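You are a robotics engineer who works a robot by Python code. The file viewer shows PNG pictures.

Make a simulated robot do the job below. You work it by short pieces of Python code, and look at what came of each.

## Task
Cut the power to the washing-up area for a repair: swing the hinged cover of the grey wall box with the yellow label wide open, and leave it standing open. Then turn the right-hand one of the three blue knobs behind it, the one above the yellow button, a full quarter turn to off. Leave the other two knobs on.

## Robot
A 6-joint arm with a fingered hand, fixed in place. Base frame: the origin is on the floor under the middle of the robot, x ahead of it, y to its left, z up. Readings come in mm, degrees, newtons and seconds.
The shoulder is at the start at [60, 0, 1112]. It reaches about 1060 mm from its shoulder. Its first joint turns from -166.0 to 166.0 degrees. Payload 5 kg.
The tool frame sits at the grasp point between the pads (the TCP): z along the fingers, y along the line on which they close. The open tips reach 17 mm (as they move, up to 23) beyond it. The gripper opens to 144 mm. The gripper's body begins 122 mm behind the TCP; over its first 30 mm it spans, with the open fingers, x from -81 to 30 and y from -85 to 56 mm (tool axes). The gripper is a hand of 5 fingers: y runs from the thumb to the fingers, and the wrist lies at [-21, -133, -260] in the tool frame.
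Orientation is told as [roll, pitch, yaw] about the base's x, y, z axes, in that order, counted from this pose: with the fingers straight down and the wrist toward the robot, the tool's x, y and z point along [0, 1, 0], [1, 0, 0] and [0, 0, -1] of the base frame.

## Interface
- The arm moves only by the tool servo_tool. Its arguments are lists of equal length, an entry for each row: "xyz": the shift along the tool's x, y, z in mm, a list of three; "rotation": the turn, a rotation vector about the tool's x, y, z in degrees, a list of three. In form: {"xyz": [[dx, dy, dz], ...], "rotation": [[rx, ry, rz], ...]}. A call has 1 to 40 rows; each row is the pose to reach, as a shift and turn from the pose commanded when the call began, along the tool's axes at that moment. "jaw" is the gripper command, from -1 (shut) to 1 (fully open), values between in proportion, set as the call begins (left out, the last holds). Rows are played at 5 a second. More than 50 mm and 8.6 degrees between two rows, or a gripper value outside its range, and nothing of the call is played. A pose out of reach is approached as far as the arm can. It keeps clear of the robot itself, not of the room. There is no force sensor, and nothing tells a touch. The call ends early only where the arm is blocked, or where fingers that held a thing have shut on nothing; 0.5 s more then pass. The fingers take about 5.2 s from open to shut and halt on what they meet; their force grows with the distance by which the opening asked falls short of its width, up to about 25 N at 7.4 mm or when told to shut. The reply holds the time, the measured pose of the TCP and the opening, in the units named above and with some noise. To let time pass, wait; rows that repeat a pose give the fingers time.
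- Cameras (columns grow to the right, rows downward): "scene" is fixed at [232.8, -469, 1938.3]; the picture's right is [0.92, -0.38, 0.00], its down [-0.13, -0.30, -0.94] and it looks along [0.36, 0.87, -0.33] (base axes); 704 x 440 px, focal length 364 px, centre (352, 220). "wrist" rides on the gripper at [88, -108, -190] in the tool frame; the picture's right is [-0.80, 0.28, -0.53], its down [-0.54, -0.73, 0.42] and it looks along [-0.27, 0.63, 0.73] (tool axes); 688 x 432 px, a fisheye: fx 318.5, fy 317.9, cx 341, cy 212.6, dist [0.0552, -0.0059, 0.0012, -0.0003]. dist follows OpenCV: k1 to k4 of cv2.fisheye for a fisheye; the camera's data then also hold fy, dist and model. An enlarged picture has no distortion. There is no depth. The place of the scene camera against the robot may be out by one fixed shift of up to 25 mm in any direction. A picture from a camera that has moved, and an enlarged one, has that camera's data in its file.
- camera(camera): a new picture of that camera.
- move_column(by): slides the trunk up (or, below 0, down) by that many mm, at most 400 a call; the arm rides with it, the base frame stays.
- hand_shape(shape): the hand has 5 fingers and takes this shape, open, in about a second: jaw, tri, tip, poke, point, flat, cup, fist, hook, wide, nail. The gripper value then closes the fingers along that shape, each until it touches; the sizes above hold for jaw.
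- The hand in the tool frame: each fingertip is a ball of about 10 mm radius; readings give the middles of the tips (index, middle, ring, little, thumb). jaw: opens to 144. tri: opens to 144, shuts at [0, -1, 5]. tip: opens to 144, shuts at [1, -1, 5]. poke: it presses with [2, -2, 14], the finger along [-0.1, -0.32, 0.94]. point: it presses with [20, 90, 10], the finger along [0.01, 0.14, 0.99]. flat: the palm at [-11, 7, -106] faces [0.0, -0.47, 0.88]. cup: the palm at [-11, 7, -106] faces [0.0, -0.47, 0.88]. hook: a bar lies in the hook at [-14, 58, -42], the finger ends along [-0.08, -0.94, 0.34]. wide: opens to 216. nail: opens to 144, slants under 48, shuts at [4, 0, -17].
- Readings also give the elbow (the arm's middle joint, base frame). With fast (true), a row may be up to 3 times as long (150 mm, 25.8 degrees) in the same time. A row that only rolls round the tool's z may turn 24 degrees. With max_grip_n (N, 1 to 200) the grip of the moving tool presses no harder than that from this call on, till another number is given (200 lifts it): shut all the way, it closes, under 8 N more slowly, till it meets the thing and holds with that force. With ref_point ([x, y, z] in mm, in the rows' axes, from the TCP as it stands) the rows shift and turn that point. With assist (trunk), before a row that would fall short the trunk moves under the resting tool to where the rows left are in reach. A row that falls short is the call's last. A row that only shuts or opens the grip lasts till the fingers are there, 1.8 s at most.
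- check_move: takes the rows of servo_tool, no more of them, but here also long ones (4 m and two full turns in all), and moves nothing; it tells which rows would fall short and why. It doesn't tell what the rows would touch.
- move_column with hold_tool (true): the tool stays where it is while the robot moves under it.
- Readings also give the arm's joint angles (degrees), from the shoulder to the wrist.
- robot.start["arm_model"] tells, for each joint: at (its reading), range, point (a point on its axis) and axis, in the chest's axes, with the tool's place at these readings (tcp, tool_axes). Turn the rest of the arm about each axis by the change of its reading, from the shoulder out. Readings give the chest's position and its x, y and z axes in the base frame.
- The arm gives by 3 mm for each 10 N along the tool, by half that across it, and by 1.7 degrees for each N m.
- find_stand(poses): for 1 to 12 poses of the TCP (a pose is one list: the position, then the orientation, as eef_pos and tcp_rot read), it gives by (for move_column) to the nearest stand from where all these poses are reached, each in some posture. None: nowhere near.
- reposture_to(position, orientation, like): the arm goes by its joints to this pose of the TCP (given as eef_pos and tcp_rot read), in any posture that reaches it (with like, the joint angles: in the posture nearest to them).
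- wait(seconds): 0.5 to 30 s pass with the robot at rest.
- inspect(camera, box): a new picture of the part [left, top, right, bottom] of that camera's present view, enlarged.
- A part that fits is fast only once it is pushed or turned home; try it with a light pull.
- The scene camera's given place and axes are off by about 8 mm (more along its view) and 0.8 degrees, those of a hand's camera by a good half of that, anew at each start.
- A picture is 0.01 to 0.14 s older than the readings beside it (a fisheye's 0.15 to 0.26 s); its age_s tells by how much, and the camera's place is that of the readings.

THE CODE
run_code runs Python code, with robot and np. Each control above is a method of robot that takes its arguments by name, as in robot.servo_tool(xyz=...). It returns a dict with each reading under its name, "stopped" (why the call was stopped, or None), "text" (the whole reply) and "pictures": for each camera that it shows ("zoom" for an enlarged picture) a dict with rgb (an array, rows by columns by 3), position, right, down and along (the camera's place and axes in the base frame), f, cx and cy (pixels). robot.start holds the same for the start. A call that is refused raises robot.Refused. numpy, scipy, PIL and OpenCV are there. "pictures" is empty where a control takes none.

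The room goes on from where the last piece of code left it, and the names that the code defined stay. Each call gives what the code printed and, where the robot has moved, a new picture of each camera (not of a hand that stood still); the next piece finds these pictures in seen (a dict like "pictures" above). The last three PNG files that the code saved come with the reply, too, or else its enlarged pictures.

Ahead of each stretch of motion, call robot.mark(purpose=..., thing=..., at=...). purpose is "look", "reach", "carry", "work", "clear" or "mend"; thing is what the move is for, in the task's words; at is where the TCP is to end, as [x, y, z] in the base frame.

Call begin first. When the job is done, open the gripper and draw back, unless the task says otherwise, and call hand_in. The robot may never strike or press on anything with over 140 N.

Request:
begin()

```text
The code runs in /workdir/runs/start0.
t: 0.0
eef_pos: [485.7, 91.4, 1272.8]
tcp_rot: [0.0, 0.0, -0.1]
opening: 143.7
shape: jaw
fingertips: [[9.3, 80.8, 5.0], [-15.6, 82.1, 5.9], [-39.2, 82.9, -0.3], [-60.8, 80.6, -26.2], [0.1, -83.8, 2.8]]
joint angles: [-13.6, -23.3, 0.0, 107.4, -28.9, 70.6, -3.8]
elbow: [-40.5, -25.1, 1454.8]
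trunk travel left (down, up): [-521.0, 69.0]
chest position: [0.9, 0.3, 1110.6]
chest axes: [[1.0, 0.0, -0.0002], [0.0, 1.0, -0.0005], [0.0002, 0.0005, 1.0]]
at 0 s; pictures: scene, wrist
```

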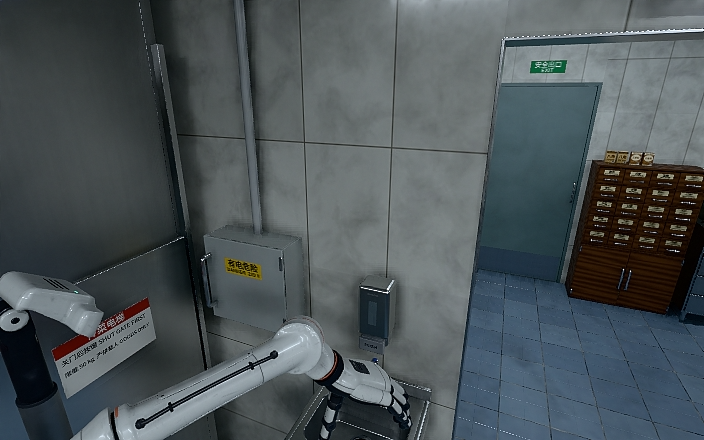

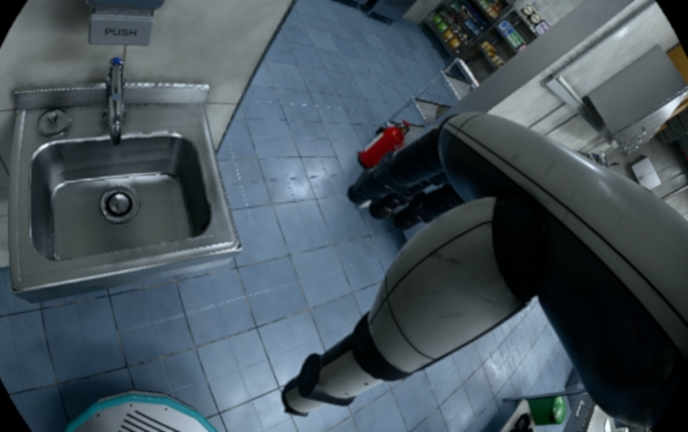

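```python
import json
s=robot.start
for k,v in s.items():
    if k!='pictures': print(k,':',v)
for c,p in s['pictures'].items():
    print(c,{k:v for k,v in p.items() if k!='rgb'})
r=robot.inspect(camera='scene',box=[185,210,325,340])
print(r['text'])
print({k:v for k,v in r['pictures']['zoom'].items() if k!='rgb'}, r['pictures']['zoom']['rgb'].shape)
Z0=r['pictures']['zoom']
```

```text
stopped : None
text : t: 0.0
eef_pos: [485.7, 91.4, 1272.8]
tcp_rot: [0.0, 0.0, -0.1]
opening: 143.7
shape: jaw
fingertips: [[9.3, 80.8, 5.0], [-15.6, 82.1, 5.9], [-39.2, 82.9, -0.3], [-60.8, 80.6, -26.2], [0.1, -83.8, 2.8]]
joint angles: [-13.6, -23.3, 0.0, 107.4, -28.9, 70.6, -3.8]
elbow: [-40.5, -25.1, 1454.8]
trunk travel left (down, up): [-521.0, 69.0]
chest position: [0.9, 0.3, 1110.6]
chest axes: [[1.0, 0.0, -0.0002], [0.0, 1.0, -0.0005], [0.0002, 0.0005, 1.0]]
t : 0.0
eef_pos : [485.7, 91.4, 1272.8]
tcp_rot : [0.0, 0.0, -0.1]
opening : 143.7
shape : jaw
fingertips : [[9.3, 80.8, 5.0], [-15.6, 82.1, 5.9], [-39.2, 82.9, -0.3], [-60.8, 80.6, -26.2], [0.1, -83.8, 2.8]]
joint angles : [-13.6, -23.3, 0.0, 107.4, -28.9, 70.6, -3.8]
elbow : [-40.5, -25.1, 1454.8]
trunk travel left (down, up) : [-521.0, 69.0]
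chest position : [0.9, 0.3, 1110.6]
chest axes : [[1.0, 0.0, -0.0002], [0.0, 1.0, -0.0005], [0.0002, 0.0005, 1.0]]
arm_model : {'at': [-13.61, -23.33, 0.0, 107.41, -28.9, 70.59, -3.82], 'range': [[-164.0, 164.0], [-84.0, 118.0], [0.0, 0.0], [2.0, 147.0], [-164.0, 164.0], [-164.0, 164.0], [-172.0, 172.0]], 'point': [[59.8, -0.5, -171.4], [59.8, -0.6, 0.3], [18.9, -10.6, 97.7], [-41.5, -25.3, 340.5], [81.5, 4.4, 393.0], [351.2, 69.7, 421.9], [393.3, 69.8, 366.0]], 'axis': [[0.0002, 0.0005, -1.0], [-0.2354, 0.9719, 0.0005], [0.0, 0.0, 0.0], [-0.2354, 0.9719, 0.0005], [0.9667, 0.2341, 0.1035], [0.3471, 0.8642, -0.3642], [0.602, 0.0005, -0.7985]], 'slides': [False, False, False, False, False, False, False], 'tcp': [484.5, 91.2, 161.7], 'tool_axes': [[0.0, 1.0, 0.0006], [1.0, 0.0, 0.0002], [0.0002, 0.0006, -1.0]]}
scene {'position': array([ 232.8, -469. , 1938.3]), 'right': array([ 0.9241, -0.3822,  0.    ]), 'down': array([-0.1255, -0.3034, -0.9446]), 'along': array([ 0.361 ,  0.8729, -0.3283]), 'f': 364.1, 'cx': 352.0, 'cy': 220.0, 'age_s': 0.086}
wrist {'position': array([ 377.3,  179.9, 1461.4]), 'right': array([ 0.2844, -0.7957,  0.5348]), 'down': array([-0.7257, -0.5433, -0.4223]), 'along': array([ 0.6265, -0.268 , -0.7318]), 'f': 318.5, 'cx': 341.0, 'cy': 212.6, 'fy': 317.9, 'dist': array([ 0.0552, -0.0059,  0.0012, -0.0003]), 'model': 'fisheye', 'age_s': 0.192}
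3.38 times; it has an f, cx and cy of its own
{'position': array([ 232.8, -469. , 1938.3]), 'right': array([ 0.9241, -0.3822,  0.    ]), 'down': array([-0.1255, -0.3034, -0.9446]), 'along': array([ 0.361 ,  0.8729, -0.3283]), 'f': 1232.4, 'cx': 680.3, 'cy': 33.8, 'age_s': 0.086} (440, 704, 3)
at 0 s; pictures: 002_zoom.png
```

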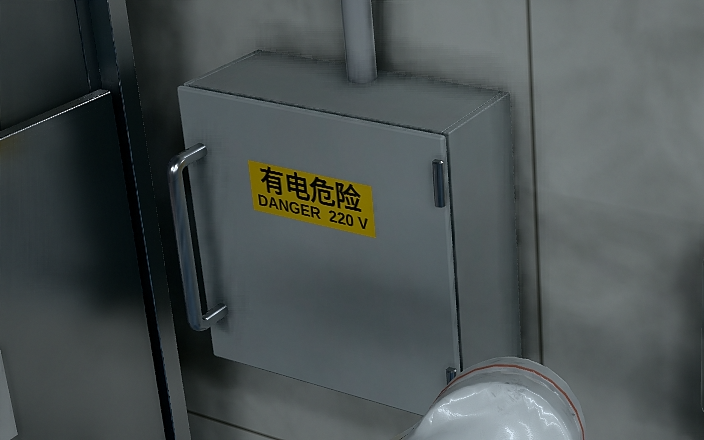

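```python
from PIL import Image
import cv2
def save(p,name,scale=1):
    im=Image.fromarray(np.asarray(p['rgb']).astype(np.uint8))
    if scale!=1: im=im.resize((int(im.width*scale),int(im.height*scale)),Image.LANCZOS)
    im.save(name)
def meta(p): return {k:v for k,v in p.items() if k!='rgb'}
S0=robot.start['pictures']['scene']; W0=robot.start['pictures']['wrist']
save(S0,'s0.png',2); save(W0,'w0.png',2)
Z1=robot.inspect(camera='scene',box=[280,260,470,440])['pictures']['zoom']; print(meta(Z1))
save(Z1,'z1.png',2)
```

```text
{'position': array([ 232.8, -469. , 1938.3]), 'right': array([ 0.9241, -0.3822,  0.    ]), 'down': array([-0.1255, -0.3034, -0.9446]), 'along': array([ 0.361 ,  0.8729, -0.3283]), 'f': 890.0, 'cx': 295.8, 'cy': -97.8, 'age_s': 0.086}
at 0 s; pictures: s0.png, w0.png, z1.png
```

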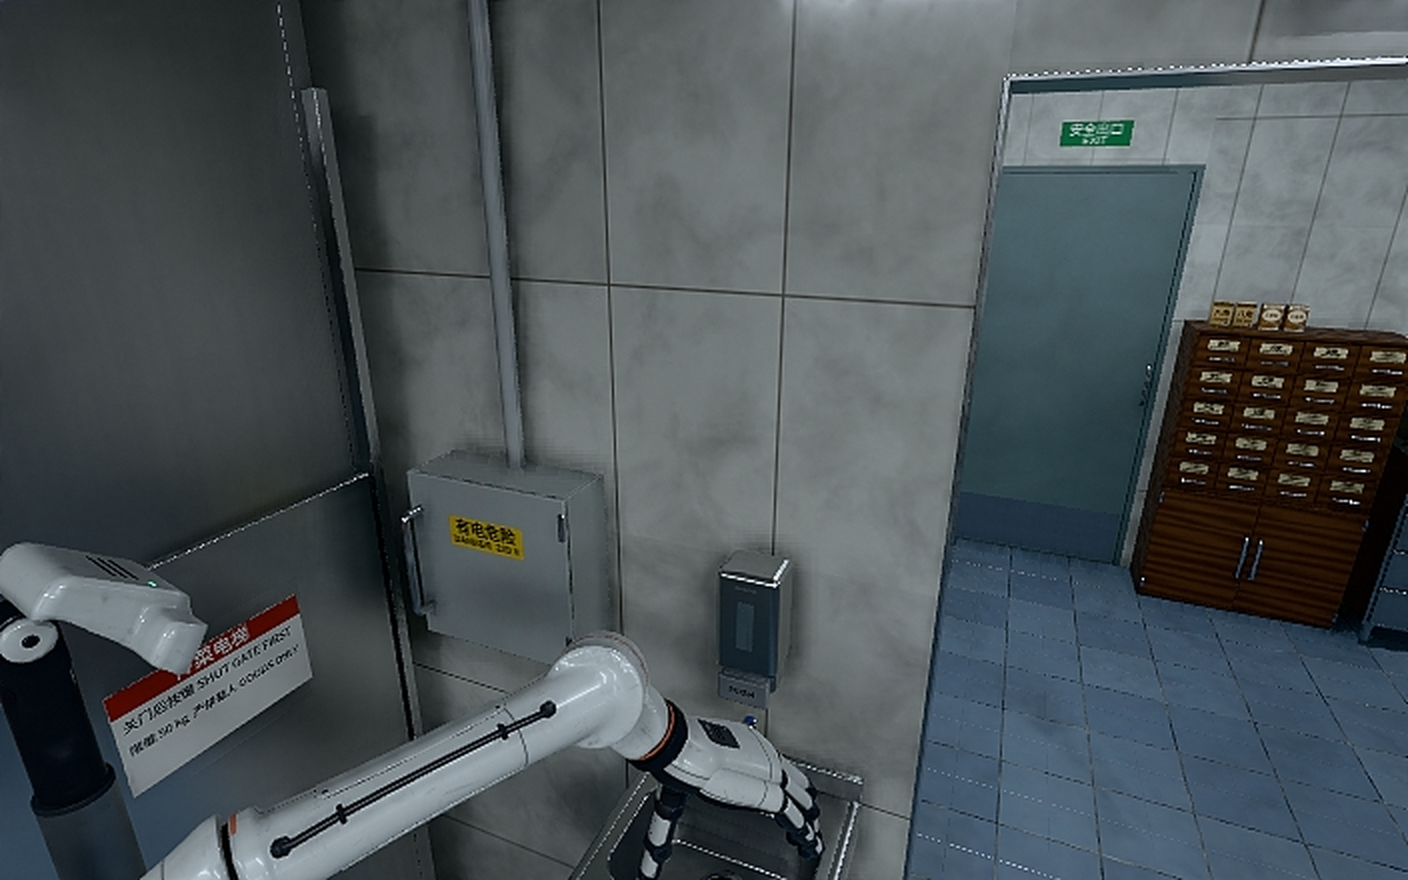

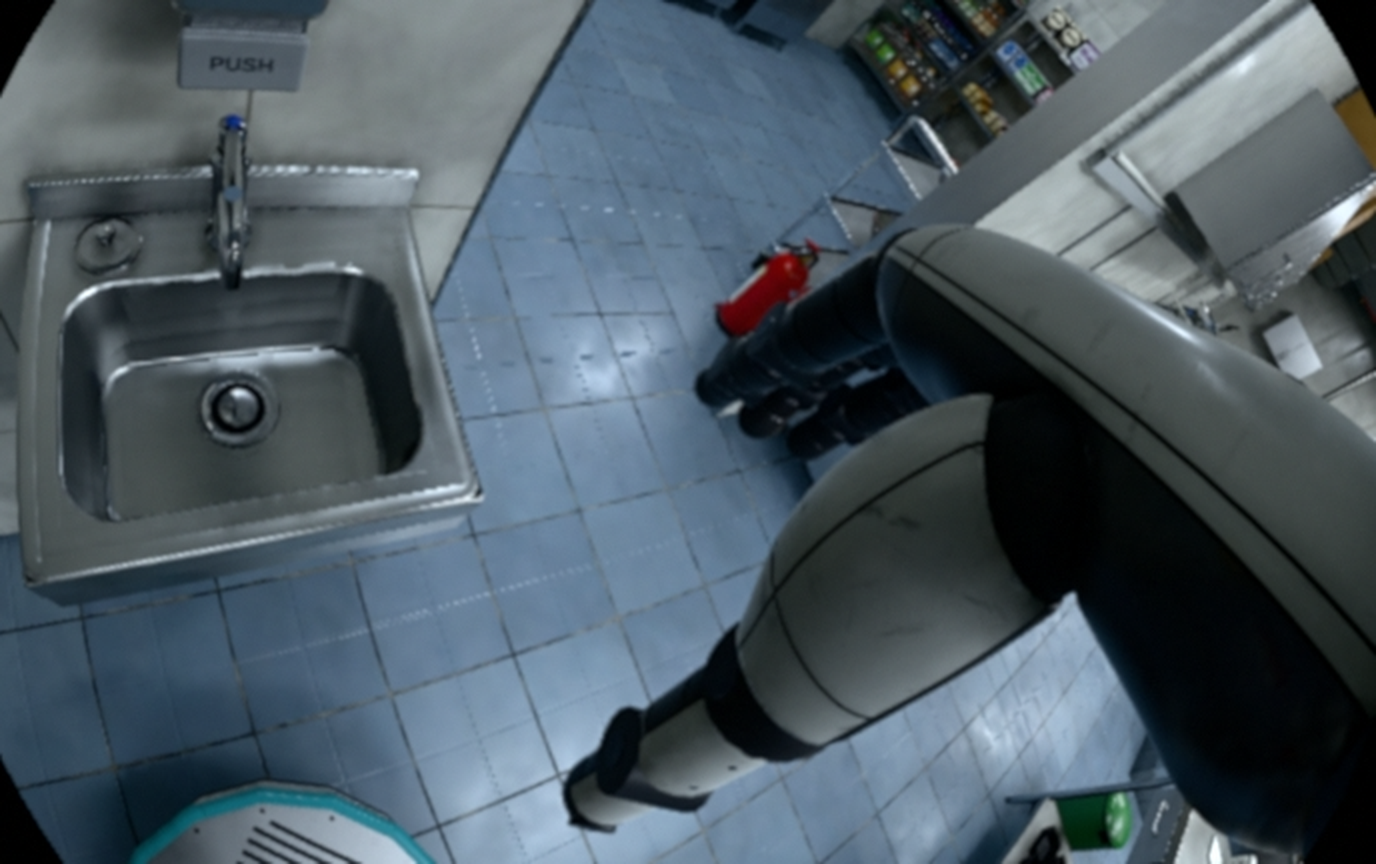

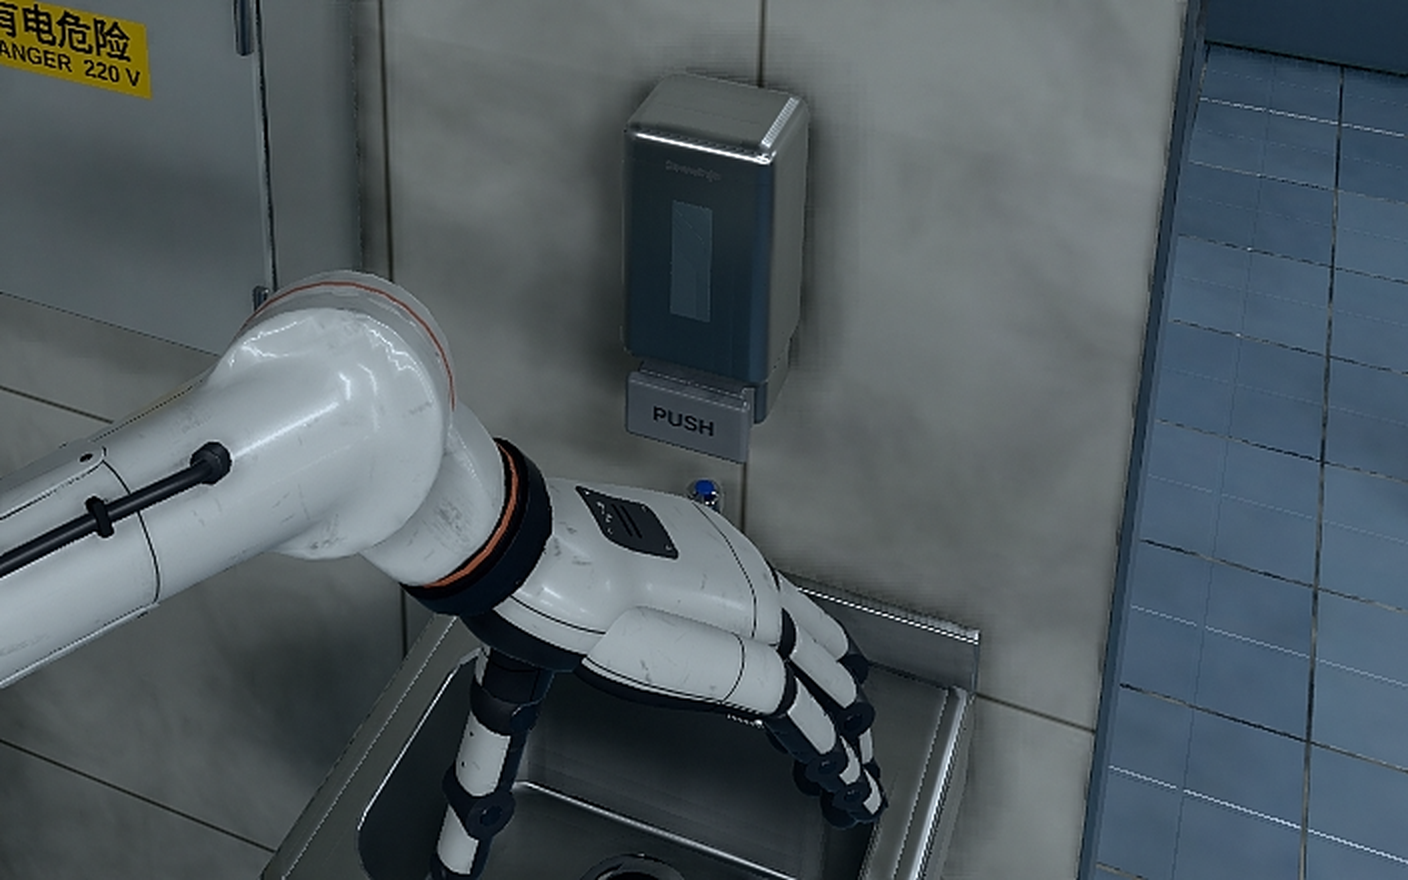

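```python
def ray(p,u,v):
    if p.get('model')=='fisheye':
        K=np.array([[p['f'],0,p['cx']],[0,p['fy'],p['cy']],[0,0,1]])
        x=(u-p['cx'])/p['f']; y=(v-p['cy'])/p['fy']
        rd=np.hypot(x,y); th=rd; k=p['dist']
        for _ in range(30):
            th=rd/(1+k[0]*th**2+k[1]*th**4+k[2]*th**6+k[3]*th**8)
        d=np.array([x/rd*np.sin(th),y/rd*np.sin(th),np.cos(th)])
    else:
        d=np.array([(u-p['cx'])/p['f'],(v-p['cy'])/p.get('fy',p['f']),1.])
    d=d[0]*np.array(p['right'])+d[1]*np.array(p['down'])+d[2]*np.array(p['along'])
    return np.array(p['position'],float), d/np.linalg.norm(d)
def proj(p,X):
    X=np.atleast_2d(np.array(X,float))-np.array(p['position'])
    x=X@np.array(p['right']);y=X@np.array(p['down']);z=X@np.array(p['along'])
    if p.get('model')=='fisheye':
        r=np.hypot(x,y); th=np.arctan2(r,z);k=p['dist']
        td=th*(1+k[0]*th**2+k[1]*th**4+k[2]*th**6+k[3]*th**8)
        return np.c_[p['cx']+p['f']*td*x/r,p['cy']+p['fy']*td*y/r]
    return np.c_[p['cx']+p['f']*x/z,p['cy']+p.get('fy',p['f'])*y/z]
def tri(rays):
    A=np.zeros((3,3));b=np.zeros(3)
    for o,d in rays:
        M=np.eye(3)-np.outer(d,d);A+=M;b+=M@o
    X=np.linalg.solve(A,b)
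    return X,[round(float(np.linalg.norm(np.cross(X-o,d))),1) for o,d in rays]
np.set_printoptions(precision=3,suppress=True)
for n,a,b in [('push ll',(181,87),(627,431)),('push lr',(298,91),(743,462)),('blue',(233,122),(705,489)),('splash tr',(417,171),(978,634)),('tile/edge',(472,208),(1093,731)),('tile/splash',(414,206),(977,694))]:
    print(n,tri([ray(W0,a[0]/2,a[1]/2),ray(Z1,b[0]/2,b[1]/2)]))
# wall direction from horizontal line
def onz(r,z): o,d=r; return o+d*(z-o[2])/d[2]
a=onz(ray(S0,356/2,269/2),1700);b=onz(ray(S0,975/2,307/2),1700);print(a,b,np.degrees(np.arctan2(*(b-a)[[1,0]])))
a=onz(ray(Z0,179,87),1400);b=onz(ray(Z0,444,135),1400);c=onz(ray(Z0,510,94),1400);d=onz(ray(Z0,258,51),1400);print(a,b,c,d,np.degrees(np.arctan2(*(b-a)[[1,0]])),np.degrees(np.arctan2(*(c-b)[[1,0]])))
print('floor/wall',onz(ray(W0,434/2,303/2),0),onz(ray(W0,5/2,535/2),0))
```

```text
push ll (array([ 664.505,  506.74 , 1106.735]), [14.6, 14.6])
push lr (array([ 723.684,  438.772, 1111.386]), [13.6, 13.6])
blue (array([ 736.705,  519.317, 1021.42 ]), [13.8, 13.8])
splash tr (array([904.709, 394.342, 933.094]), [14.1, 14.1])
tile/edge (array([969.966, 333.766, 871.158]), [13.1, 13.1])
tile/splash (array([900.75 , 382.674, 886.958]), [13.2, 13.2])
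[ 118.335 2052.657 1700.   ] [1346.198  733.509 1700.   ] -47.05262549705674
[ 203.176 1011.776 1400.   ] [ 462.923  752.876 1400.   ] [ 559.384  840.508 1400.   ] [ 299.94  1106.778 1400.   ] -44.906518477133694 42.25410603993564
floor/wall [1485.835  465.756    0.   ] [356.183 930.076   0.   ]
at 0 s; pictures: none, as the robot has not moved
```

```python
from scipy.spatial.transform import Rotation as Rot
R0=np.array([[0,1,0],[1,0,0],[0,0,-1.]]).T
def R_of(rpy): return Rot.from_euler('xyz',rpy,degrees=True).as_matrix()@R0
def rpy_of(R): return Rot.from_matrix(R@R0.T).as_euler('xyz',degrees=True)
st=robot.start
P=np.array(st['eef_pos']);R=R_of(st['tcp_rot'])
tips=P+np.array(st['fingertips'])@R.T
print(tips, proj(Z1,tips)*2)
Z2=robot.inspect(camera='scene',box=[310,365,430,440])['pictures']['zoom']
im=np.ascontiguousarray(cv2.resize(np.asarray(Z2['rgb']).astype(np.uint8),None,fx=2,fy=2,interpolation=cv2.INTER_CUBIC))
im=(255*(im/255.)**0.6).astype(np.uint8)
for q in proj(Z2,tips)*2: cv2.circle(im,(int(q[0]),int(q[1])),int(2*10*Z2['f']/850),(255,0,0),1)
Image.fromarray(im).save('z2.png')
n=np.array([1,1,0])/2**.5; t=np.array([1,-1,0])/2**.5
def onplane(r,n,dd): o,d=r; return o+d*(dd-o@n)/(d@n)
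def W(X): X=np.array(X); return np.array([X@t,X@n,X[...,2]])
c=onplane(ray(Z0,510,94),n,912);d=onplane(ray(Z0,258,51),n,912);print(c,d,W(c),W(d))
a=onz(ray(Z0,179,87),c[2]);b=onz(ray(Z0,444,135),c[2]);print(a,b,W(a),W(b))
for nm,uv in [('bl',(214,355)),('h top foot',(203,150)),('h bot foot',(223,311)),('hinge top',(438,162)),('hinge bot',(452,369))]:
    X=onplane(ray(Z0,*uv),n,a@n);print(nm,X,W(X))
Z3=robot.inspect(camera='scene',box=[180,240,260,320])['pictures']['zoom']
im=cv2.resize(np.asarray(Z3['rgb']).astype(np.uint8),None,fx=2,fy=2,interpolation=cv2.INTER_CUBIC)
Image.fromarray((255*(im/255.)**0.6).astype(np.uint8)).save('z3.png')
```

```text
[[ 566.516  100.559 1267.8  ]
 [ 567.773   75.657 1266.9  ]
 [ 568.531   52.055 1273.1  ]
 [ 566.194   30.459 1299.   ]
 [ 401.9     91.646 1270.   ]] [[784.314 693.946]
 [812.538 734.779]
 [840.541 763.678]
 [863.858 758.049]
 [457.463 821.653]]
[ 537.401  752.362 1436.234] [ 295.161  994.602 1438.32 ] [-152.     912.    1436.234] [-494.58  912.   1438.32]
[ 205.17   912.101 1436.234] [ 447.433  670.628 1436.234] [-499.876  790.03  1436.234] [-157.823  790.588 1436.234]
bl [ 201.278  915.993 1090.437] [-505.38   790.03  1090.437]
h top foot [ 220.786  896.485 1363.983] [-477.791  790.03  1363.983]
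h bot foot [ 218.159  899.113 1156.635] [-481.507  790.03  1156.635]
hinge top [ 440.631  676.641 1405.08 ] [-166.884  790.03  1405.08 ]
hinge bot [ 440.012  677.26  1159.351] [-167.76   790.03  1159.351]
at 0 s; pictures: z2.png, z3.png
```

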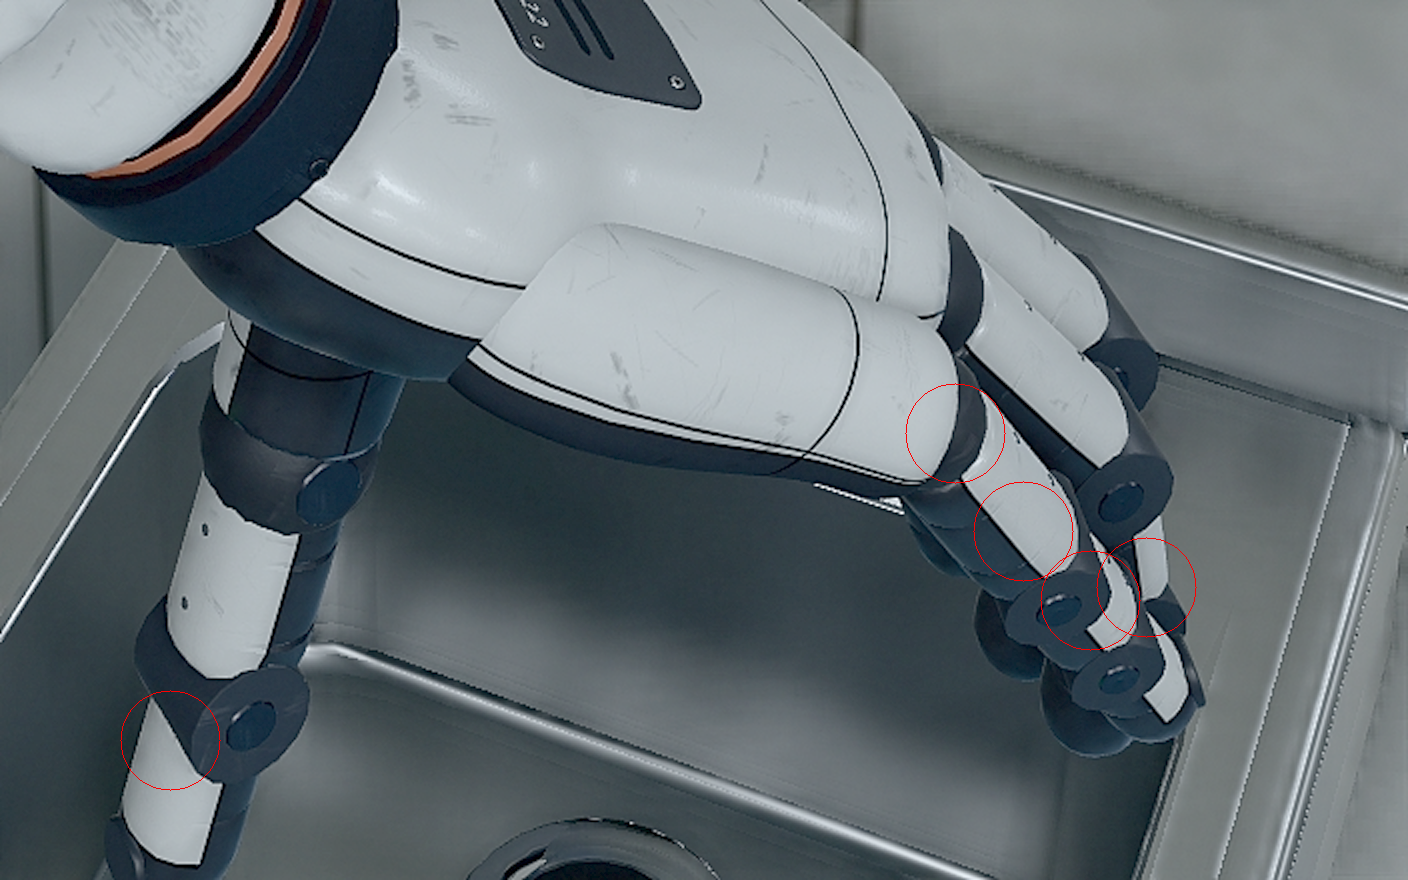

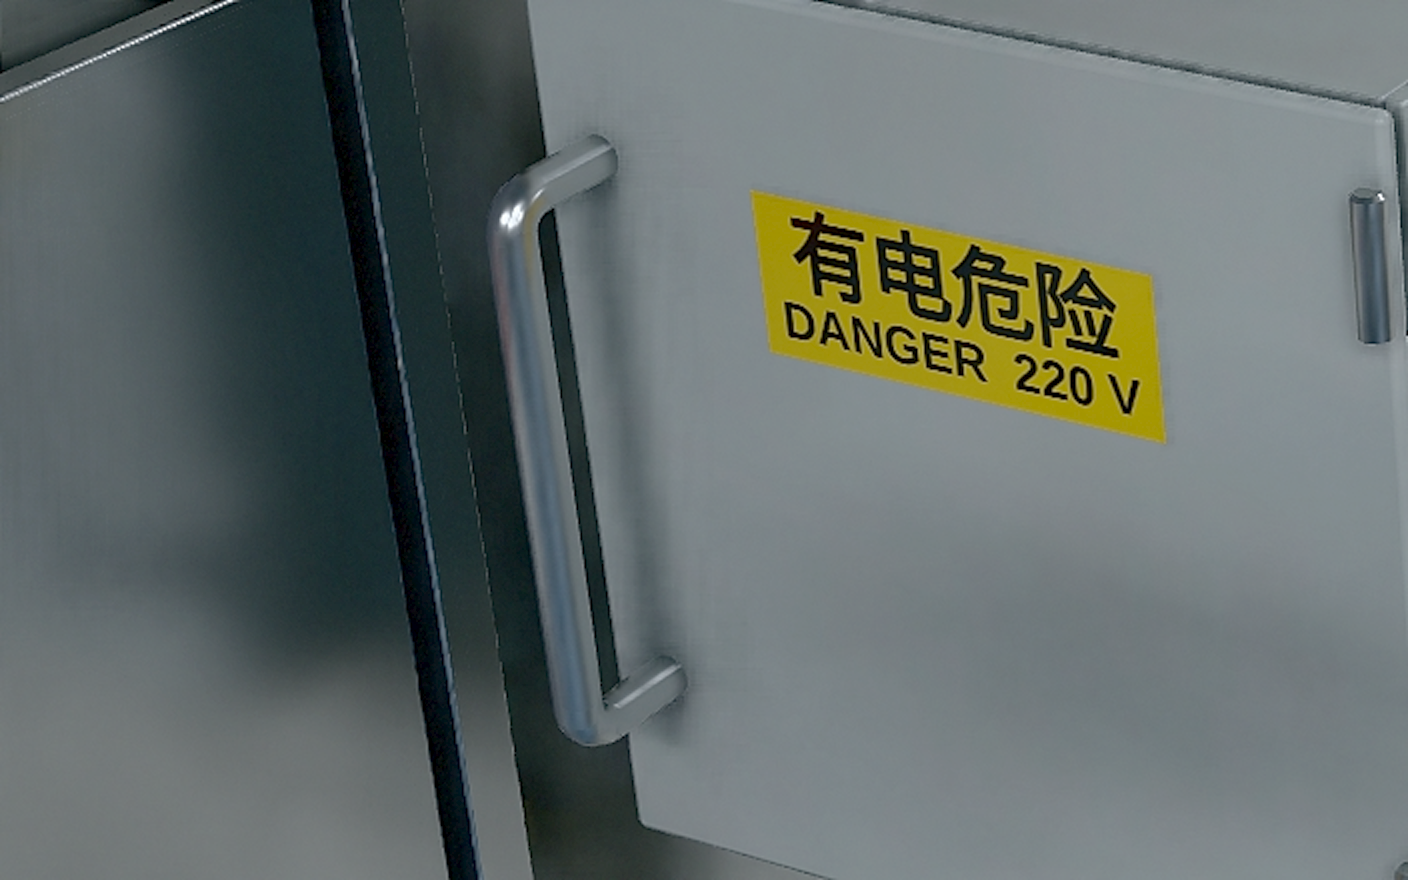

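```python
from scipy.optimize import least_squares
from scipy.spatial.transform import Slerp
def adj(p,x):
    q=dict(p);Rr=Rot.from_rotvec(np.radians(x[3:6])).as_matrix()
    q['position']=np.array(p['position'])+x[:3]
    for k in('right','down','along'): q[k]=Rr@np.array(p[k])
    return q
pairs=[((181,87),(627,431)),((298,91),(743,462)),((233,122),(705,489)),((417,171),(978,634)),((472,208),(1093,731))]
tipobs={1:(1020,630),2:(1092,705),3:(1155,697)}
def res(x):
    r=list(x[:3]/15)+list(x[3:6]/0.5)
    for i,uv in tipobs.items(): r+=list((proj(adj(Z2,x),tips[i])[0]*2-uv)/12)
    for a,b in pairs:
        (o1,d1),(o2,d2)=ray(W0,a[0]/2,a[1]/2),ray(adj(Z1,x),b[0]/2,b[1]/2)
        c=np.cross(d1,d2);r.append((o1-o2)@c/np.linalg.norm(c)/8)
    a=onz(ray(adj(S0,x),356/2,269/2),1700);b=onz(ray(adj(S0,x),975/2,307/2),1700);a1=np.degrees(np.arctan2(*(b-a)[[1,0]]))
    a=onz(ray(adj(Z1,x),0,387/2),900);b=onz(ray(adj(Z1,x),1093/2,731/2),900);a2=np.degrees(np.arctan2(*(b-a)[[1,0]]))
    r.append((a1-a2)/0.4); res.a=(a1,a2)
    return np.array(r)
sol=least_squares(res,np.zeros(6));xs=sol.x;print(xs,res(xs),res.a)
for a,b in pairs: X,e=tri([ray(W0,a[0]/2,a[1]/2),ray(adj(Z1,xs),b[0]/2,b[1]/2)]);print(W(X),e)
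wn=X@n
Za=adj(Z0,xs)
c=onplane(ray(Za,510,94),n,wn);d=onplane(ray(Za,258,51),n,wn);print(W(c),W(d))
a=onz(ray(Za,179,87),c[2]);b=onz(ray(Za,444,135),c[2]);print(W(a),W(b))
for nm,uv in [('bl',(214,355)),('h top foot',(203,150)),('h bot foot',(223,311)),('hinge top',(438,162)),('hinge bot',(452,369))]:
    X=onplane(ray(Za,*uv),n,a@n);print(nm,W(X))
for uv in [(300,5),(327,92),(368,474),(150,570)]:
    print(uv,[W(onplane(ray(adj(S0,xs),uv[0]/2,uv[1]/2),n,k)) for k in (wn,wn-100,wn-200)])
am=robot.start['arm_model']
AP=np.array(am['point']);AA=np.array(am['axis']);Q0=np.array(am['at']);RNG=np.array(am['range'])
chest=np.array(robot.start['chest position'])
def fk(q,ch=None):
    ch=chest if ch is None else ch
    Rm=np.eye(3);T=np.zeros(3);pts=[]
    for i in range(7):
        pts.append(Rm@AP[i]+T+ch)
        if i==2: continue
        Ri=Rot.from_rotvec(AA[i]/np.linalg.norm(AA[i])*np.radians(q[i]-Q0[i])).as_matrix()
        T=T+Rm@(AP[i]-Ri@AP[i]);Rm=Rm@Ri
    return Rm@np.array(am['tcp'])+T+ch, Rm@np.array(am['tool_axes']).T, np.array(pts)
idx=[0,1,3,4,5,6]
def ik(P,R,q0,ch=None):
    def f(x):
        q=np.zeros(7);q[idx]=x;p,r,_=fk(q,ch)
        return np.r_[p-P,300*Rot.from_matrix(r@R.T).as_rotvec(),0.002*(x-np.array(q0)[idx])]
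    s=least_squares(f,np.array(q0)[idx]);q=np.zeros(7);q[idx]=s.x
    return q,np.linalg.norm(s.fun[:6])
up=np.array([0,0,1.])
def B(tt,nn,z): return t*tt+n*nn+up*z
def RA(yaw,roll=0,pitch=0):
    # tool z toward wall turned by yaw (CCW), x up; roll about z; pitch>0 fingers downward
    Rb=np.c_[up,t,n]
    return Rot.from_rotvec(up*np.radians(yaw)).as_matrix()@Rot.from_rotvec(-t*np.radians(pitch)).as_matrix()@Rb@Rot.from_rotvec([0,0,np.radians(roll)]).as_matrix()
print(np.linalg.det(RA(0)))
```

```text
[-5.697  3.357 10.353  0.338 -0.681 -0.051] [-0.38   0.224  0.69   0.675 -1.362 -0.103  0.337  0.474 -0.018  0.188
 -0.491 -0.106  0.839  0.575  0.504  0.444  0.146 -0.12 ] (np.float64(-45.474591073011354), np.float64(-45.426531942115545))
[ 108.93   838.751 1112.497] [3.4, 3.4]
[ 199.791  828.449 1120.516] [2.3, 2.3]
[ 152.702  891.93  1033.62 ] [2.0, 2.0]
[359.245 922.208 946.693] [1.8, 1.8]
[447.785 925.087 886.009] [0.6, 0.6]
[-160.028  925.087 1453.874] [-504.845  925.087 1454.645]
[-504.457  796.652 1453.874] [-163.935  799.747 1453.874]
bl [-504.011  796.652 1111.461]
h top foot [-481.146  796.652 1382.16 ]
h bot foot [-481.355  796.652 1176.852]
hinge top [-170.892  796.652 1424.144]
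hinge bot [-168.613  796.652 1180.629]
(300, 5) [array([-748.512,  925.087, 2264.82 ]), array([-635.292,  825.087, 2235.914]), array([-522.072,  725.087, 2207.008])]
(327, 92) [array([-713.283,  925.087, 2121.874]), array([-603.283,  825.087, 2106.036]), array([-493.284,  725.087, 2090.199])]
(368, 474) [array([-752.37 ,  925.087, 1364.08 ]), array([-638.797,  825.087, 1417.526]), array([-525.224,  725.087, 1470.972])]
(150, 570) [array([-1639.59 ,   925.087,   935.452]), array([-1444.901,   825.087,  1028.086]), array([-1250.211,   725.087,  1120.721])]
0.9999999999999999
at 0 s; pictures: none, as the robot has not moved
```

```python
H=B(-168,792,1280); BAR=B(-481,745,1290)
def rz(a): return Rot.from_rotvec(up*np.radians(a)).as_matrix()
def show(poses,q=None,every=1):
    q=np.array(Q0 if q is None else q)
    for i,(p,r) in enumerate(poses):
        q,e=ik(p,r,q);_,_,pts=fk(q)
        if i%every==0 or i==len(poses)-1: print(i,W(p).round(0),q.round(0),round(e,1),'elb',W(pts[3]).round(0),'wr',W(pts[5]).round(0))
    return q
def lin(p0,r0,p1,r1,step=40,ang=7.5,N=None):
    a=np.degrees(Rot.from_matrix(r1@r0.T).magnitude())
    N=N or int(max(1,np.ceil(max(np.linalg.norm(p1-p0)/step,a/ang))))
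    sl=Slerp([0,1],Rot.from_matrix([r0,r1]))
    return [(p0+(p1-p0)*s,sl(s).as_matrix()) for s in np.linspace(0,1,N+1)[1:]]
CP=np.array(robot.start['eef_pos']);CR=R_of(robot.start['tcp_rot'])
Rg=RA(25)
pre=BAR-Rg[:,2]*220
p1=lin(CP,CR,pre,Rg)
q=show(p1,every=2)
q=show(lin(pre,Rg,BAR,Rg),q,3)
arc=[(H+rz(a)@(BAR-H),RA(25+a*0.55)) for a in range(10,121,10)]
q=show(arc,q)
def rows(poses):
    return dict(xyz=[(CR.T@(p-CP)).round(2).tolist() for p,r in poses],rotation=[np.degrees(Rot.from_matrix(CR.T@r).as_rotvec()).round(3).tolist() for p,r in poses])
print(robot.check_move(**rows(p1))['text'])
```

```text
0 [ 242.  416. 1274.] [-17. -27.   0. 110. -28.  70.   2.] 0.0 elb [ -15.  -67. 1444.] wr [ 174.  289. 1529.]
2 [ 168.  431. 1276.] [-26. -33.   0. 116. -27.  66.  18.] 0.0 elb [  -9. -111. 1428.] wr [ 120.  270. 1516.]
4 [  94.  446. 1278.] [-39. -39.   0. 122. -32.  61.  40.] 0.0 elb [  25. -147. 1411.] wr [  64.  254. 1497.]
6 [  19.  462. 1279.] [-56. -41.   0. 127. -45.  58.  69.] 0.0 elb [  83. -158. 1402.] wr [   4.  240. 1471.]
8 [ -55.  477. 1281.] [-74. -40.   0. 131. -64.  59. 101.] 0.0 elb [ 137. -130. 1407.] wr [ -59.  231. 1440.]
10 [-129.  492. 1283.] [-88. -33.   0. 132. -83.  63. 130.] 0.0 elb [ 153.  -76. 1428.] wr [-127.  226. 1406.]
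12 [-203.  507. 1285.] [-98. -22.   0. 130. -99.  71. 153.] 0.0 elb [ 122.  -17. 1453.] wr [-199.  226. 1368.]
14 [-277.  523. 1287.] [-104.   -9.    0.  124. -111.   79.  169.] 0.0 elb [  58.   34. 1466.] wr [-276.  232. 1328.]
16 [-351.  538. 1289.] [-108.    6.    0.  114. -121.   89.  180.] 0.0 elb [ -22.   76. 1459.] wr [-357.  245. 1288.]
17 [-388.  546. 1290.] [-110.   13.    0.  108. -125.   94.  184.] 0.0 elb [ -63.   93. 1447.] wr [-399.  253. 1269.]
0 [-404.  579. 1290.] [-107.   17.    0.  102. -125.   91.  184.] 0.0 elb [ -82.  110. 1437.] wr [-414.  287. 1269.]
3 [-450.  679. 1290.] [-101.   31.    0.   82. -123.   82.  181.] 0.0 elb [-136.  165. 1393.] wr [-461.  386. 1269.]
5 [-481.  745. 1290.] [ -98.   43.    0.   63. -119.   77.  176.] 0.0 elb [-170.  206. 1344.] wr [-492.  453. 1269.]
0 [-468.  691. 1290.] [ -99.   31.    0.   82. -123.   74.  185.] 0.0 elb [-132.  169. 1393.] wr [-451.  400. 1269.]
1 [-446.  641. 1290.] [-100.   21.    0.   98. -127.   71.  193.] 0.0 elb [ -89.  135. 1428.] wr [-401.  352. 1269.]
2 [-416.  595. 1290.] [-100.   10.    0.  112. -132.   67.  200.] 0.0 elb [ -40.  101. 1452.] wr [-343.  312. 1269.]
3 [-378.  555. 1290.] [ -99.   -0.    0.  124. -137.   62.  207.] 0.0 elb [  13.   65. 1465.] wr [-278.  280. 1269.]
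4 [-333.  522. 1290.] [ -94.  -11.    0.  135. -144.   54.  216.] 0.0 elb [  67.   22. 1465.] wr [-208.  258. 1269.]
5 [-284.  497. 1290.] [ -86.  -22.    0.  144. -157.   43.  230.] 0.0 elb [ 108.  -32. 1453.] wr [-134.  246. 1269.]
6 [-231.  482. 1290.] [ -71.  -31.    0.  150. -189.   34.  262.] 0.0 elb [ 110.  -92. 1433.] wr [ -58.  246. 1269.]
7 [-176.  476. 1290.] [ -51.  -34.    0.  152. -237.   43.  298.] 0.0 elb [  61. -120. 1427.] wr [  19.  258. 1269.]
8 [-121.  479. 1290.] [ -33.  -28.    0.  148. -265.   66.  305.] 0.0 elb [  16.  -85. 1442.] wr [  94.  281. 1269.]
9 [ -67.  492. 1290.] [ -21.  -17.    0.  140. -281.   84.  300.] 0.0 elb [  16.  -17. 1461.] wr [ 166.  315. 1269.]
10 [ -17.  514. 1290.] [ -14.   -5.    0.  129. -294.   97.  296.] 0.0 elb [  48.   50. 1467.] wr [ 232.  361. 1269.]
11 [  29.  544. 1290.] [ -11.    7.    0.  116. -303.  107.  293.] 0.0 elb [  89.  111. 1457.] wr [ 292.  416. 1269.]
would fall short: row 16, 17, 18 (row 16: joint 6 at its end (1 is at the shoulder); short by 9.0 mm and 2.0 degrees; no clear posture reaches the last pose from here; it does with the tool turned by [0.0, 0.0, 15.0] degrees about the base axes; with assist the robot looks for a place from which the rows are in reach)
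fingertips at the last pose, as now bent (base frame): [[187.0, 637.0, 1299.0], [189.0, 638.0, 1274.0], [188.0, 632.0, 1251.0], [176.0, 608.0, 1229.0], [32.0, 691.0, 1290.0]]
at 0 s; pictures: scene, wrist
```

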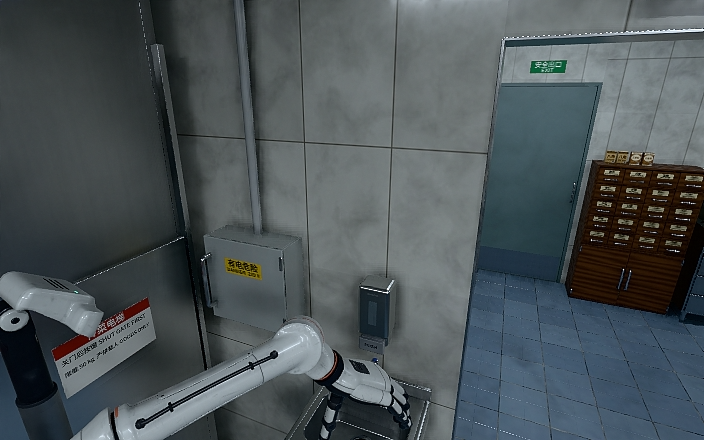

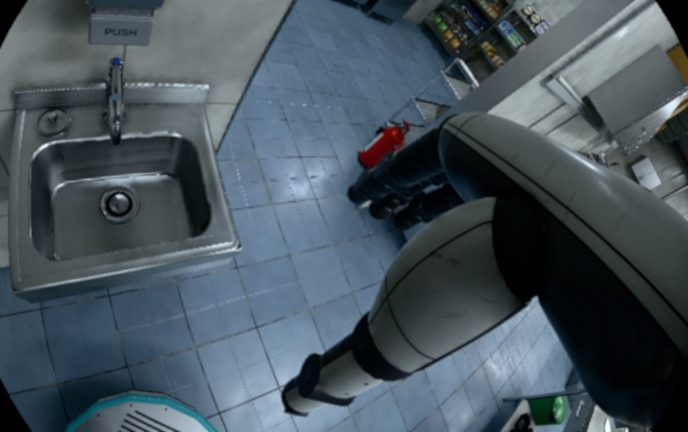

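```python
P1=B(-300,540,1300);R1=RA(25)
q1,e=ik(P1,R1,[-105,5,0,115,55,-90,4]);print(q1,e)
for s_ in np.linspace(0,1,11):
    qq=Q0+(q1-Q0)*s_;p,r,pts=fk(qq);print(round(s_,1),W(p).round(0),W(pts[5]).round(0),np.linalg.norm(np.cross(p-CP,P1-CP))/np.linalg.norm(P1-CP))
q=show(lin(P1,R1,BAR,Rg),q1,3)
arc=[(H+rz(a)@(BAR-H),RA(25+min(a,65))) for a in range(10,121,10)]
q=show(arc,q)
K=B(-240,850,1300)
show([(K,RA(0,r)) for r in (0,-30,-60,-90)],q1);show([(K,RA(0,r)) for r in (0,30,60,90)],q1)
print(rpy_of(R1))
```

```text
[-104.899    0.333    0.     121.907  106.328  -89.025   59.718] 9.299787684838065e-05
0.0 [ 279.  408. 1272.] [ 199.  298. 1532.] 0.548698583237261
0.1 [ 201.  512. 1277.] [ 164.  337. 1509.] 83.64529324275512
0.2 [ 106.  591. 1294.] [ 120.  369. 1486.] 140.4162816530363
0.3 [   9.  643. 1321.] [  68.  393. 1461.] 172.32321755153984
0.4 [ -79.  671. 1349.] [  11.  406. 1436.] 185.76377723004035
0.5 [-150.  680. 1371.] [ -49.  407. 1410.] 186.0661883394294
0.6 [-204.  675. 1381.] [-110.  397. 1384.] 174.58218884534733
0.7 [-243.  659. 1376.] [-169.  375. 1358.] 149.99087034571627
0.8 [-270.  631. 1357.] [-223.  342. 1331.] 111.41112082948351
0.9 [-288.  591. 1330.] [-271.  299. 1305.] 60.24317608556377
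1.0 [-300.  540. 1300.] [-311.  248. 1279.] 4.937630322878636e-05
0 [-326.  569. 1299.] [-103.    6.    0.  115.  105.  -87.   59.] 0.0 elb [ -22.   83. 1459.] wr [-337.  277. 1277.]
3 [-403.  657. 1294.] [-100.   23.    0.   93.  103.  -82.   52.] 0.0 elb [-100.  143. 1421.] wr [-414.  365. 1273.]
6 [-481.  745. 1290.] [-98.  43.   0.  63. 104. -77.  39.] 0.0 elb [-170.  206. 1344.] wr [-492.  453. 1269.]
0 [-468.  691. 1290.] [-98.  28.   0.  86.  92. -68.  48.] 0.0 elb [-118.  166. 1403.] wr [-428.  402. 1269.]
1 [-446.  641. 1290.] [-96.  16.   0. 104.  78. -60.  56.] 0.0 elb [ -64.  128. 1439.] wr [-356.  363. 1269.]
2 [-416.  595. 1290.] [-93.   5.   0. 118.  59. -50.  66.] 0.0 elb [  -9.   90. 1460.] wr [-279.  336. 1269.]
3 [-378.  555. 1290.] [-86.  -5.   0. 129.  33. -42.  83.] 0.0 elb [  37.   50. 1467.] wr [-198.  324. 1269.]
4 [-333.  522. 1290.] [-74. -12.   0. 136.  -5. -40. 113.] 0.0 elb [  62.   10. 1465.] wr [-116.  326. 1269.]
5 [-284.  497. 1290.] [-60. -15.   0. 139. -36. -53. 144.] 0.0 elb [  57.  -10. 1463.] wr [ -36.  342. 1269.]
6 [-231.  482. 1290.] [-48. -16.   0. 139. -47. -68. 158.] 0.0 elb [  46.  -15. 1462.] wr [  29.  349. 1269.]
7 [-176.  476. 1290.] [-37. -16.   0. 140. -51. -78. 165.] 0.0 elb [  35.  -19. 1461.] wr [  84.  342. 1269.]
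8 [-121.  479. 1290.] [-27. -14.   0. 137. -53. -88. 170.] 0.0 elb [  30.   -0. 1464.] wr [ 139.  346. 1269.]
9 [ -67.  492. 1290.] [-20.  -8.   0. 132. -54. -96. 175.] 0.0 elb [  38.   32. 1467.] wr [ 193.  359. 1269.]
10 [ -17.  514. 1290.] [ -14.   -1.    0.  125.  -55. -102.  178.] 0.0 elb [  59.   69. 1465.] wr [ 243.  381. 1269.]
11 [  29.  544. 1290.] [ -11.    6.    0.  117.  -55. -106.  181.] 0.0 elb [  86.  107. 1458.] wr [ 289.  411. 1269.]
0 [-240.  850. 1300.] [-82.  45.   0.  58. 113. -89.  40.] 0.0 elb [-126.  265. 1332.] wr [-373.  590. 1279.]
1 [-240.  850. 1300.] [-80.  45.   0.  68.  93. -93.  32.] 0.0 elb [-117.  268. 1335.] wr [-345.  590. 1215.]
2 [-240.  850. 1300.] [-76.  42.   0.  78.  72. -94.  21.] 0.0 elb [ -95.  270. 1348.] wr [-288.  590. 1174.]
3 [-240.  850. 1300.] [-71.  38.   0.  87.  47. -90.   5.] 0.0 elb [ -63.  265. 1368.] wr [-219.  590. 1167.]
0 [-240.  850. 1300.] [-82.  45.   0.  58. 113. -89.  40.] 0.0 elb [-126.  265. 1332.] wr [-373.  590. 1279.]
1 [-240.  850. 1300.] [-82.  43.   0.  51. 131. -82.  47.] 0.0 elb [-119.  260. 1341.] wr [-366.  590. 1348.]
2 [-240.  850. 1300.] [-79.  38.   0.  52. 147. -71.  53.] 0.0 elb [ -96.  249. 1365.] wr [-325.  590. 1405.]
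3 [-240.  850. 1300.] [-74.  31.   0.  59. 161. -53.  57.] 0.0 elb [ -62.  231. 1394.] wr [-261.  590. 1433.]
[ 90.   0. -20.]
at 0 s; pictures: none, as the robot has not moved
```

```python
def run(poses,q,ch=None):
    Q=[]
    for p,r in poses:
        q,e=ik(p,r,q,ch)
        if e>1: return None
        Q.append(q)
    return np.array(Q)
def wrap(q): return (np.array(q)+180)%360-180
for nm,roll,y0 in [('A',0,25),('B',180,-10)]:
  for br in (1,-1):
    for dz in (60,0,-100,-180):
      for rot in (45,65):
        ch=chest+[0,0,dz]
        qg=None
        for q5 in (-120,0,120):
            qq,e=ik(BAR,RA(y0,roll),[-95,35,0,70,q5,br*70,0],ch);qq=wrap(qq)
            if e<1 and qq[5]*br>0 and qq[3]>0: qg=qq;break
        if qg is None: print(nm,br,dz,'none');continue
        arc=[(H+rz(a)@(BAR-H),RA(y0+min(a,rot),roll)) for a in range(0,121,10)]
        Q=run(arc,qg,ch)
        if Q is None: print(nm,br,dz,rot,'fail');continue
        print(nm,br,dz,rot,Q[0].round(0),Q[-1].round(0),'elb max',Q[:,3].max().round(0),'margin',np.minimum(Q-RNG[:,0],RNG[:,1]-Q)[:,idx].min(0).round(0))
```

```text
A 1 60 45 [ -98.   46.    0.   67. -123.   79. -178.] [ -12.   -3.    0.  137. -278.   87.  -72.] elb max 156.0 margin [  66.   59.   -9. -114.   77.   -6.]
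A 1 60 65 [ -98.   46.    0.   67. -123.   79. -178.] [ -11.   12.    0.  120. -301.  106.  -75.] elb max 144.0 margin [  66.   72.    3. -137.   58.   -6.]
A 1 0 45 [ -98.   43.    0.   63. -119.   77.  176.] [ -12.   -9.    0.  134. -280.   83.  300.] elb max 151.0 margin [  66.   51.   -4. -116.   81. -133.]
A 1 0 65 [ -98.   43.    0.   63. -119.   77.  176.] [ -11.    6.    0.  117. -302.  106.  294.] elb max 140.0 margin [  66.   68.    7. -138.   58. -129.]
A 1 -100 45 [ -98.   41.    0.   52. -113.   76.  162.] [ -12.  -16.    0.  124. -284.   79.  317.] elb max 140.0 margin [  66.   45.    7. -120.   85. -157.]
A 1 -100 65 [ -98.   41.    0.   52. -113.   76.  162.] [ -11.    1.    0.  108. -302.  105.  308.] elb max 130.0 margin [  66.   61.   17. -138.   59. -149.]
A 1 -180 45 [ -98.   45.    0.   34. -106.   77.  146.] [ -12.  -18.    0.  115. -289.   78.  330.] elb max 129.0 margin [  66.   45.   18. -125.   86. -179.]
A 1 -180 65 [ -98.   45.    0.   34. -106.   77.  146.] [ -11.   -1.    0.   99. -303.  105.  319.] elb max 120.0 margin [  66.   60.   27. -139.   59. -167.]
A -1 60 45 [-98.  46.   0.  67. 102. -79.  47.] [-12.  -3.   0. 137. -47. -87. 158.] elb max 156.0 margin [66. 59. -9. 62. 77. 14.]
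A -1 60 65 [-98.  46.   0.  67. 102. -79.  47.] [ -11.   12.    0.  120.  -54. -106.  172.] elb max 144.0 margin [66. 72.  3. 62. 58. -0.]
A -1 0 45 [-98.  43.   0.  63. 104. -77.  39.] [-12. -10.   0. 134. -52. -83. 167.] elb max 151.0 margin [66. 51. -4. 60. 81.  5.]
A -1 0 65 [-98.  43.   0.  63. 104. -77.  39.] [ -11.    6.    0.  117.  -55. -106.  181.] elb max 140.0 margin [66. 68.  7. 60. 58. -9.]
A -1 -100 45 [-98.  41.   0.  52. 110. -76.  25.] [-12. -16.   0. 124. -59. -79. 182.] elb max 140.0 margin [ 66.  45.   7.  54.  85. -10.]
A -1 -100 65 [-98.  41.   0.  52. 110. -76.  25.] [ -11.    1.    0.  108.  -56. -105.  194.] elb max 130.0 margin [ 66.  61.  17.  54.  59. -22.]
A -1 -180 45 [-98.  45.   0.  34. 117. -77.   9.] [-12. -18.   0. 115. -65. -78. 194.] elb max 129.0 margin [ 66.  45.  18.  47.  86. -22.]
A -1 -180 65 [-98.  45.   0.  34. 117. -77.   9.] [ -11.   -1.    0.   99.  -56. -105.  205.] elb max 120.0 margin [ 66.  60.  27.  47.  59. -33.]
B 1 60 45 [ -91.   32.    0.   83. -150.   36.   46.] [ -11.    7.    0.  118. -326.  129.   97.] elb max 142.0 margin [  73.   69.    5. -162.   35.   55.]
B 1 60 65 [ -91.   32.    0.   83. -150.   36.   46.] [ -14.   21.    0.   99. -361.  163.   72.] elb max 128.0 margin [  73.   82.   19. -197.    1.   55.]
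B 1 0 45 [ -91.   29.    0.   79. -139.   30.   37.] [ -11.    3.    0.  114. -325.  131.  104.] elb max 136.0 margin [  73.   64.   11. -161.   33.   43.]
B 1 0 65 [ -91.   29.    0.   79. -139.   30.   37.] [ -14.   18.    0.   95. -371.  177.   66.] elb max 124.0 margin [  73.   78.   23. -207.  -13.   44.]
B 1 -100 45 [ -91.   27.    0.   68. -110.   23.    9.] [ -11.   -1.    0.  104. -323.  133.  117.] elb max 125.0 margin [  73.   59.   22. -159.   31.   25.]
B 1 -100 65 fail
B 1 -180 45 [-91.  29.   0.  53. -76.  24. -27.] [ -11.   -2.    0.   94.  -41. -134.   48.] elb max 114.0 margin [ 73.  59.  33.  84.  30. 124.]
B 1 -180 65 fail
B -1 60 45 [ -91.   32.    0.   83.   48.  -36. -116.] [ -11.    7.    0.  118.  -53. -129.   10.] elb max 142.0 margin [ 73.  69.   5. 109.  35.  56.]
B -1 60 65 [ -91.   32.    0.   83.   48.  -36. -116.] [ -14.   21.    0.   99.  -35. -163.   38.] elb max 128.0 margin [ 73.  82.  19. 109.   1.  56.]
B -1 0 45 [ -91.   29.    0.   79.   56.  -30. -127.] [ -11.    3.    0.  114.  -50. -131.   20.] elb max 136.0 margin [ 73.  64.  11. 108.  33.  45.]
B -1 0 65 [ -91.   29.    0.   79.   56.  -30. -127.] [ -14.   18.    0.   95.  -17. -177.   60.] elb max 124.0 margin [ 73.  78.  23. 108. -13.  45.]
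B -1 -100 45 [ -91.   27.    0.   68.   82.  -23. -160.] [ -11.   -1.    0.  104.  -44. -133.   36.] elb max 125.0 margin [73. 59. 22. 82. 31. 12.]
B -1 -100 65 fail
B -1 -180 45 [-91.  29.   0.  53. 116. -23. 165.] [-11.  -2.   0.  94.  40. 134. 128.] elb max 114.0 margin [73. 60. 33. 48. 30.  2.]
B -1 -180 65 fail
at 0 s; pictures: none, as the robot has not moved
```

```python
for pit in (-10,0,10,20):
  for roll in (0,):
    for zz in (1290,1260):
      for y0,rot in ((25,55),(20,62)):
        Bz=BAR.copy();Bz[2]=zz
        arc=[(H+rz(a)@(Bz-H),RA(y0+min(a,rot),roll,pit)) for a in range(0,116,5)]
        Q=run(arc,np.array([-98,43,0,63,104,-77,39.]))
        print(pit,roll,zz,rot,Q[0].round(0),Q[-1].round(0),'margin',np.minimum(Q-RNG[:,0],RNG[:,1]-Q)[:,idx].min(0).round(0))
```

```text
-10 0 1290 55 [-97.  46.   0.  64.  97. -82.  55.] [ -14.   -2.    0.  133.  -42. -100.  174.] margin [67. 64. -3. 67. 64. -2.]
-10 0 1290 62 [-98.  51.   0.  56. 102. -88.  52.] [ -13.   -0.    0.  131.  -43. -102.  175.] margin [65. 66. -1. 62. 62. -3.]
-10 0 1260 55 [-97.  48.   0.  65.  96. -83.  58.] [ -14.    2.    0.  134.  -41. -102.  170.] margin [67. 69. -4. 68. 62.  2.]
-10 0 1260 62 [-98.  52.   0.  58. 102. -89.  56.] [ -13.    3.    0.  133.  -42. -104.  171.] margin [65. 66. -3. 62. 60.  1.]
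0 0 1290 55 [-98.  43.   0.  63. 104. -77.  39.] [-13.  -6.   0. 130. -54. -93. 173.] margin [66. 59.  1. 60. 71. -1.]
0 0 1290 62 [-99.  47.   0.  55. 110. -84.  38.] [-12.  -4.   0. 128. -54. -95. 174.] margin [65. 61.  2. 54. 69. -2.]
0 0 1260 55 [-98.  44.   0.  65. 103. -78.  43.] [-13.  -3.   0. 132. -52. -94. 168.] margin [66. 62. -2. 61. 70.  4.]
0 0 1260 62 [-99.  49.   0.  58. 109. -85.  42.] [-12.  -1.   0. 130. -53. -96. 170.] margin [65. 64. -0. 55. 68.  2.]
10 0 1290 55 [-98.  42.   0.  59. 115. -76.  23.] [-13.  -9.   0. 126. -65. -87. 173.] margin [66. 55.  5. 49. 77. -1.]
10 0 1290 62 [-99.  47.   0.  50. 120. -83.  23.] [-12.  -7.   0. 125. -65. -89. 174.] margin [65. 57.  6. 44. 75. -2.]
10 0 1260 55 [-98.  42.   0.  62. 113. -75.  27.] [-13.  -7.   0. 129. -64. -87. 168.] margin [66. 58.  2. 51. 77.  4.]
10 0 1260 62 [-99.  47.   0.  54. 118. -83.  27.] [-12.  -5.   0. 127. -64. -89. 169.] margin [65. 59.  3. 46. 75.  3.]
20 0 1290 55 [-97.  43.   0.  50. 128. -78.   6.] [-14. -12.   0. 122.  57.  81. -52.] margin [ 67.  53.  10.  36.  83. 120.]
20 0 1290 62 [-98.  49.   0.  40. 132. -87.   7.] [-14. -10.   0. 121.  56.  84. -53.] margin [ 65.  55.  11.  32.  77. 119.]
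20 0 1260 55 [-97.  43.   0.  54. 126. -77.  10.] [-14. -10.   0. 125. -75. -80. 170.] margin [67. 55.  7. 38. 84.  2.]
20 0 1260 62 [-98.  48.   0.  45. 130. -85.  11.] [-14.  -9.   0. 124. -75. -83. 170.] margin [65. 56.  8. 34. 79.  2.]
at 0 s; pictures: none, as the robot has not moved
```

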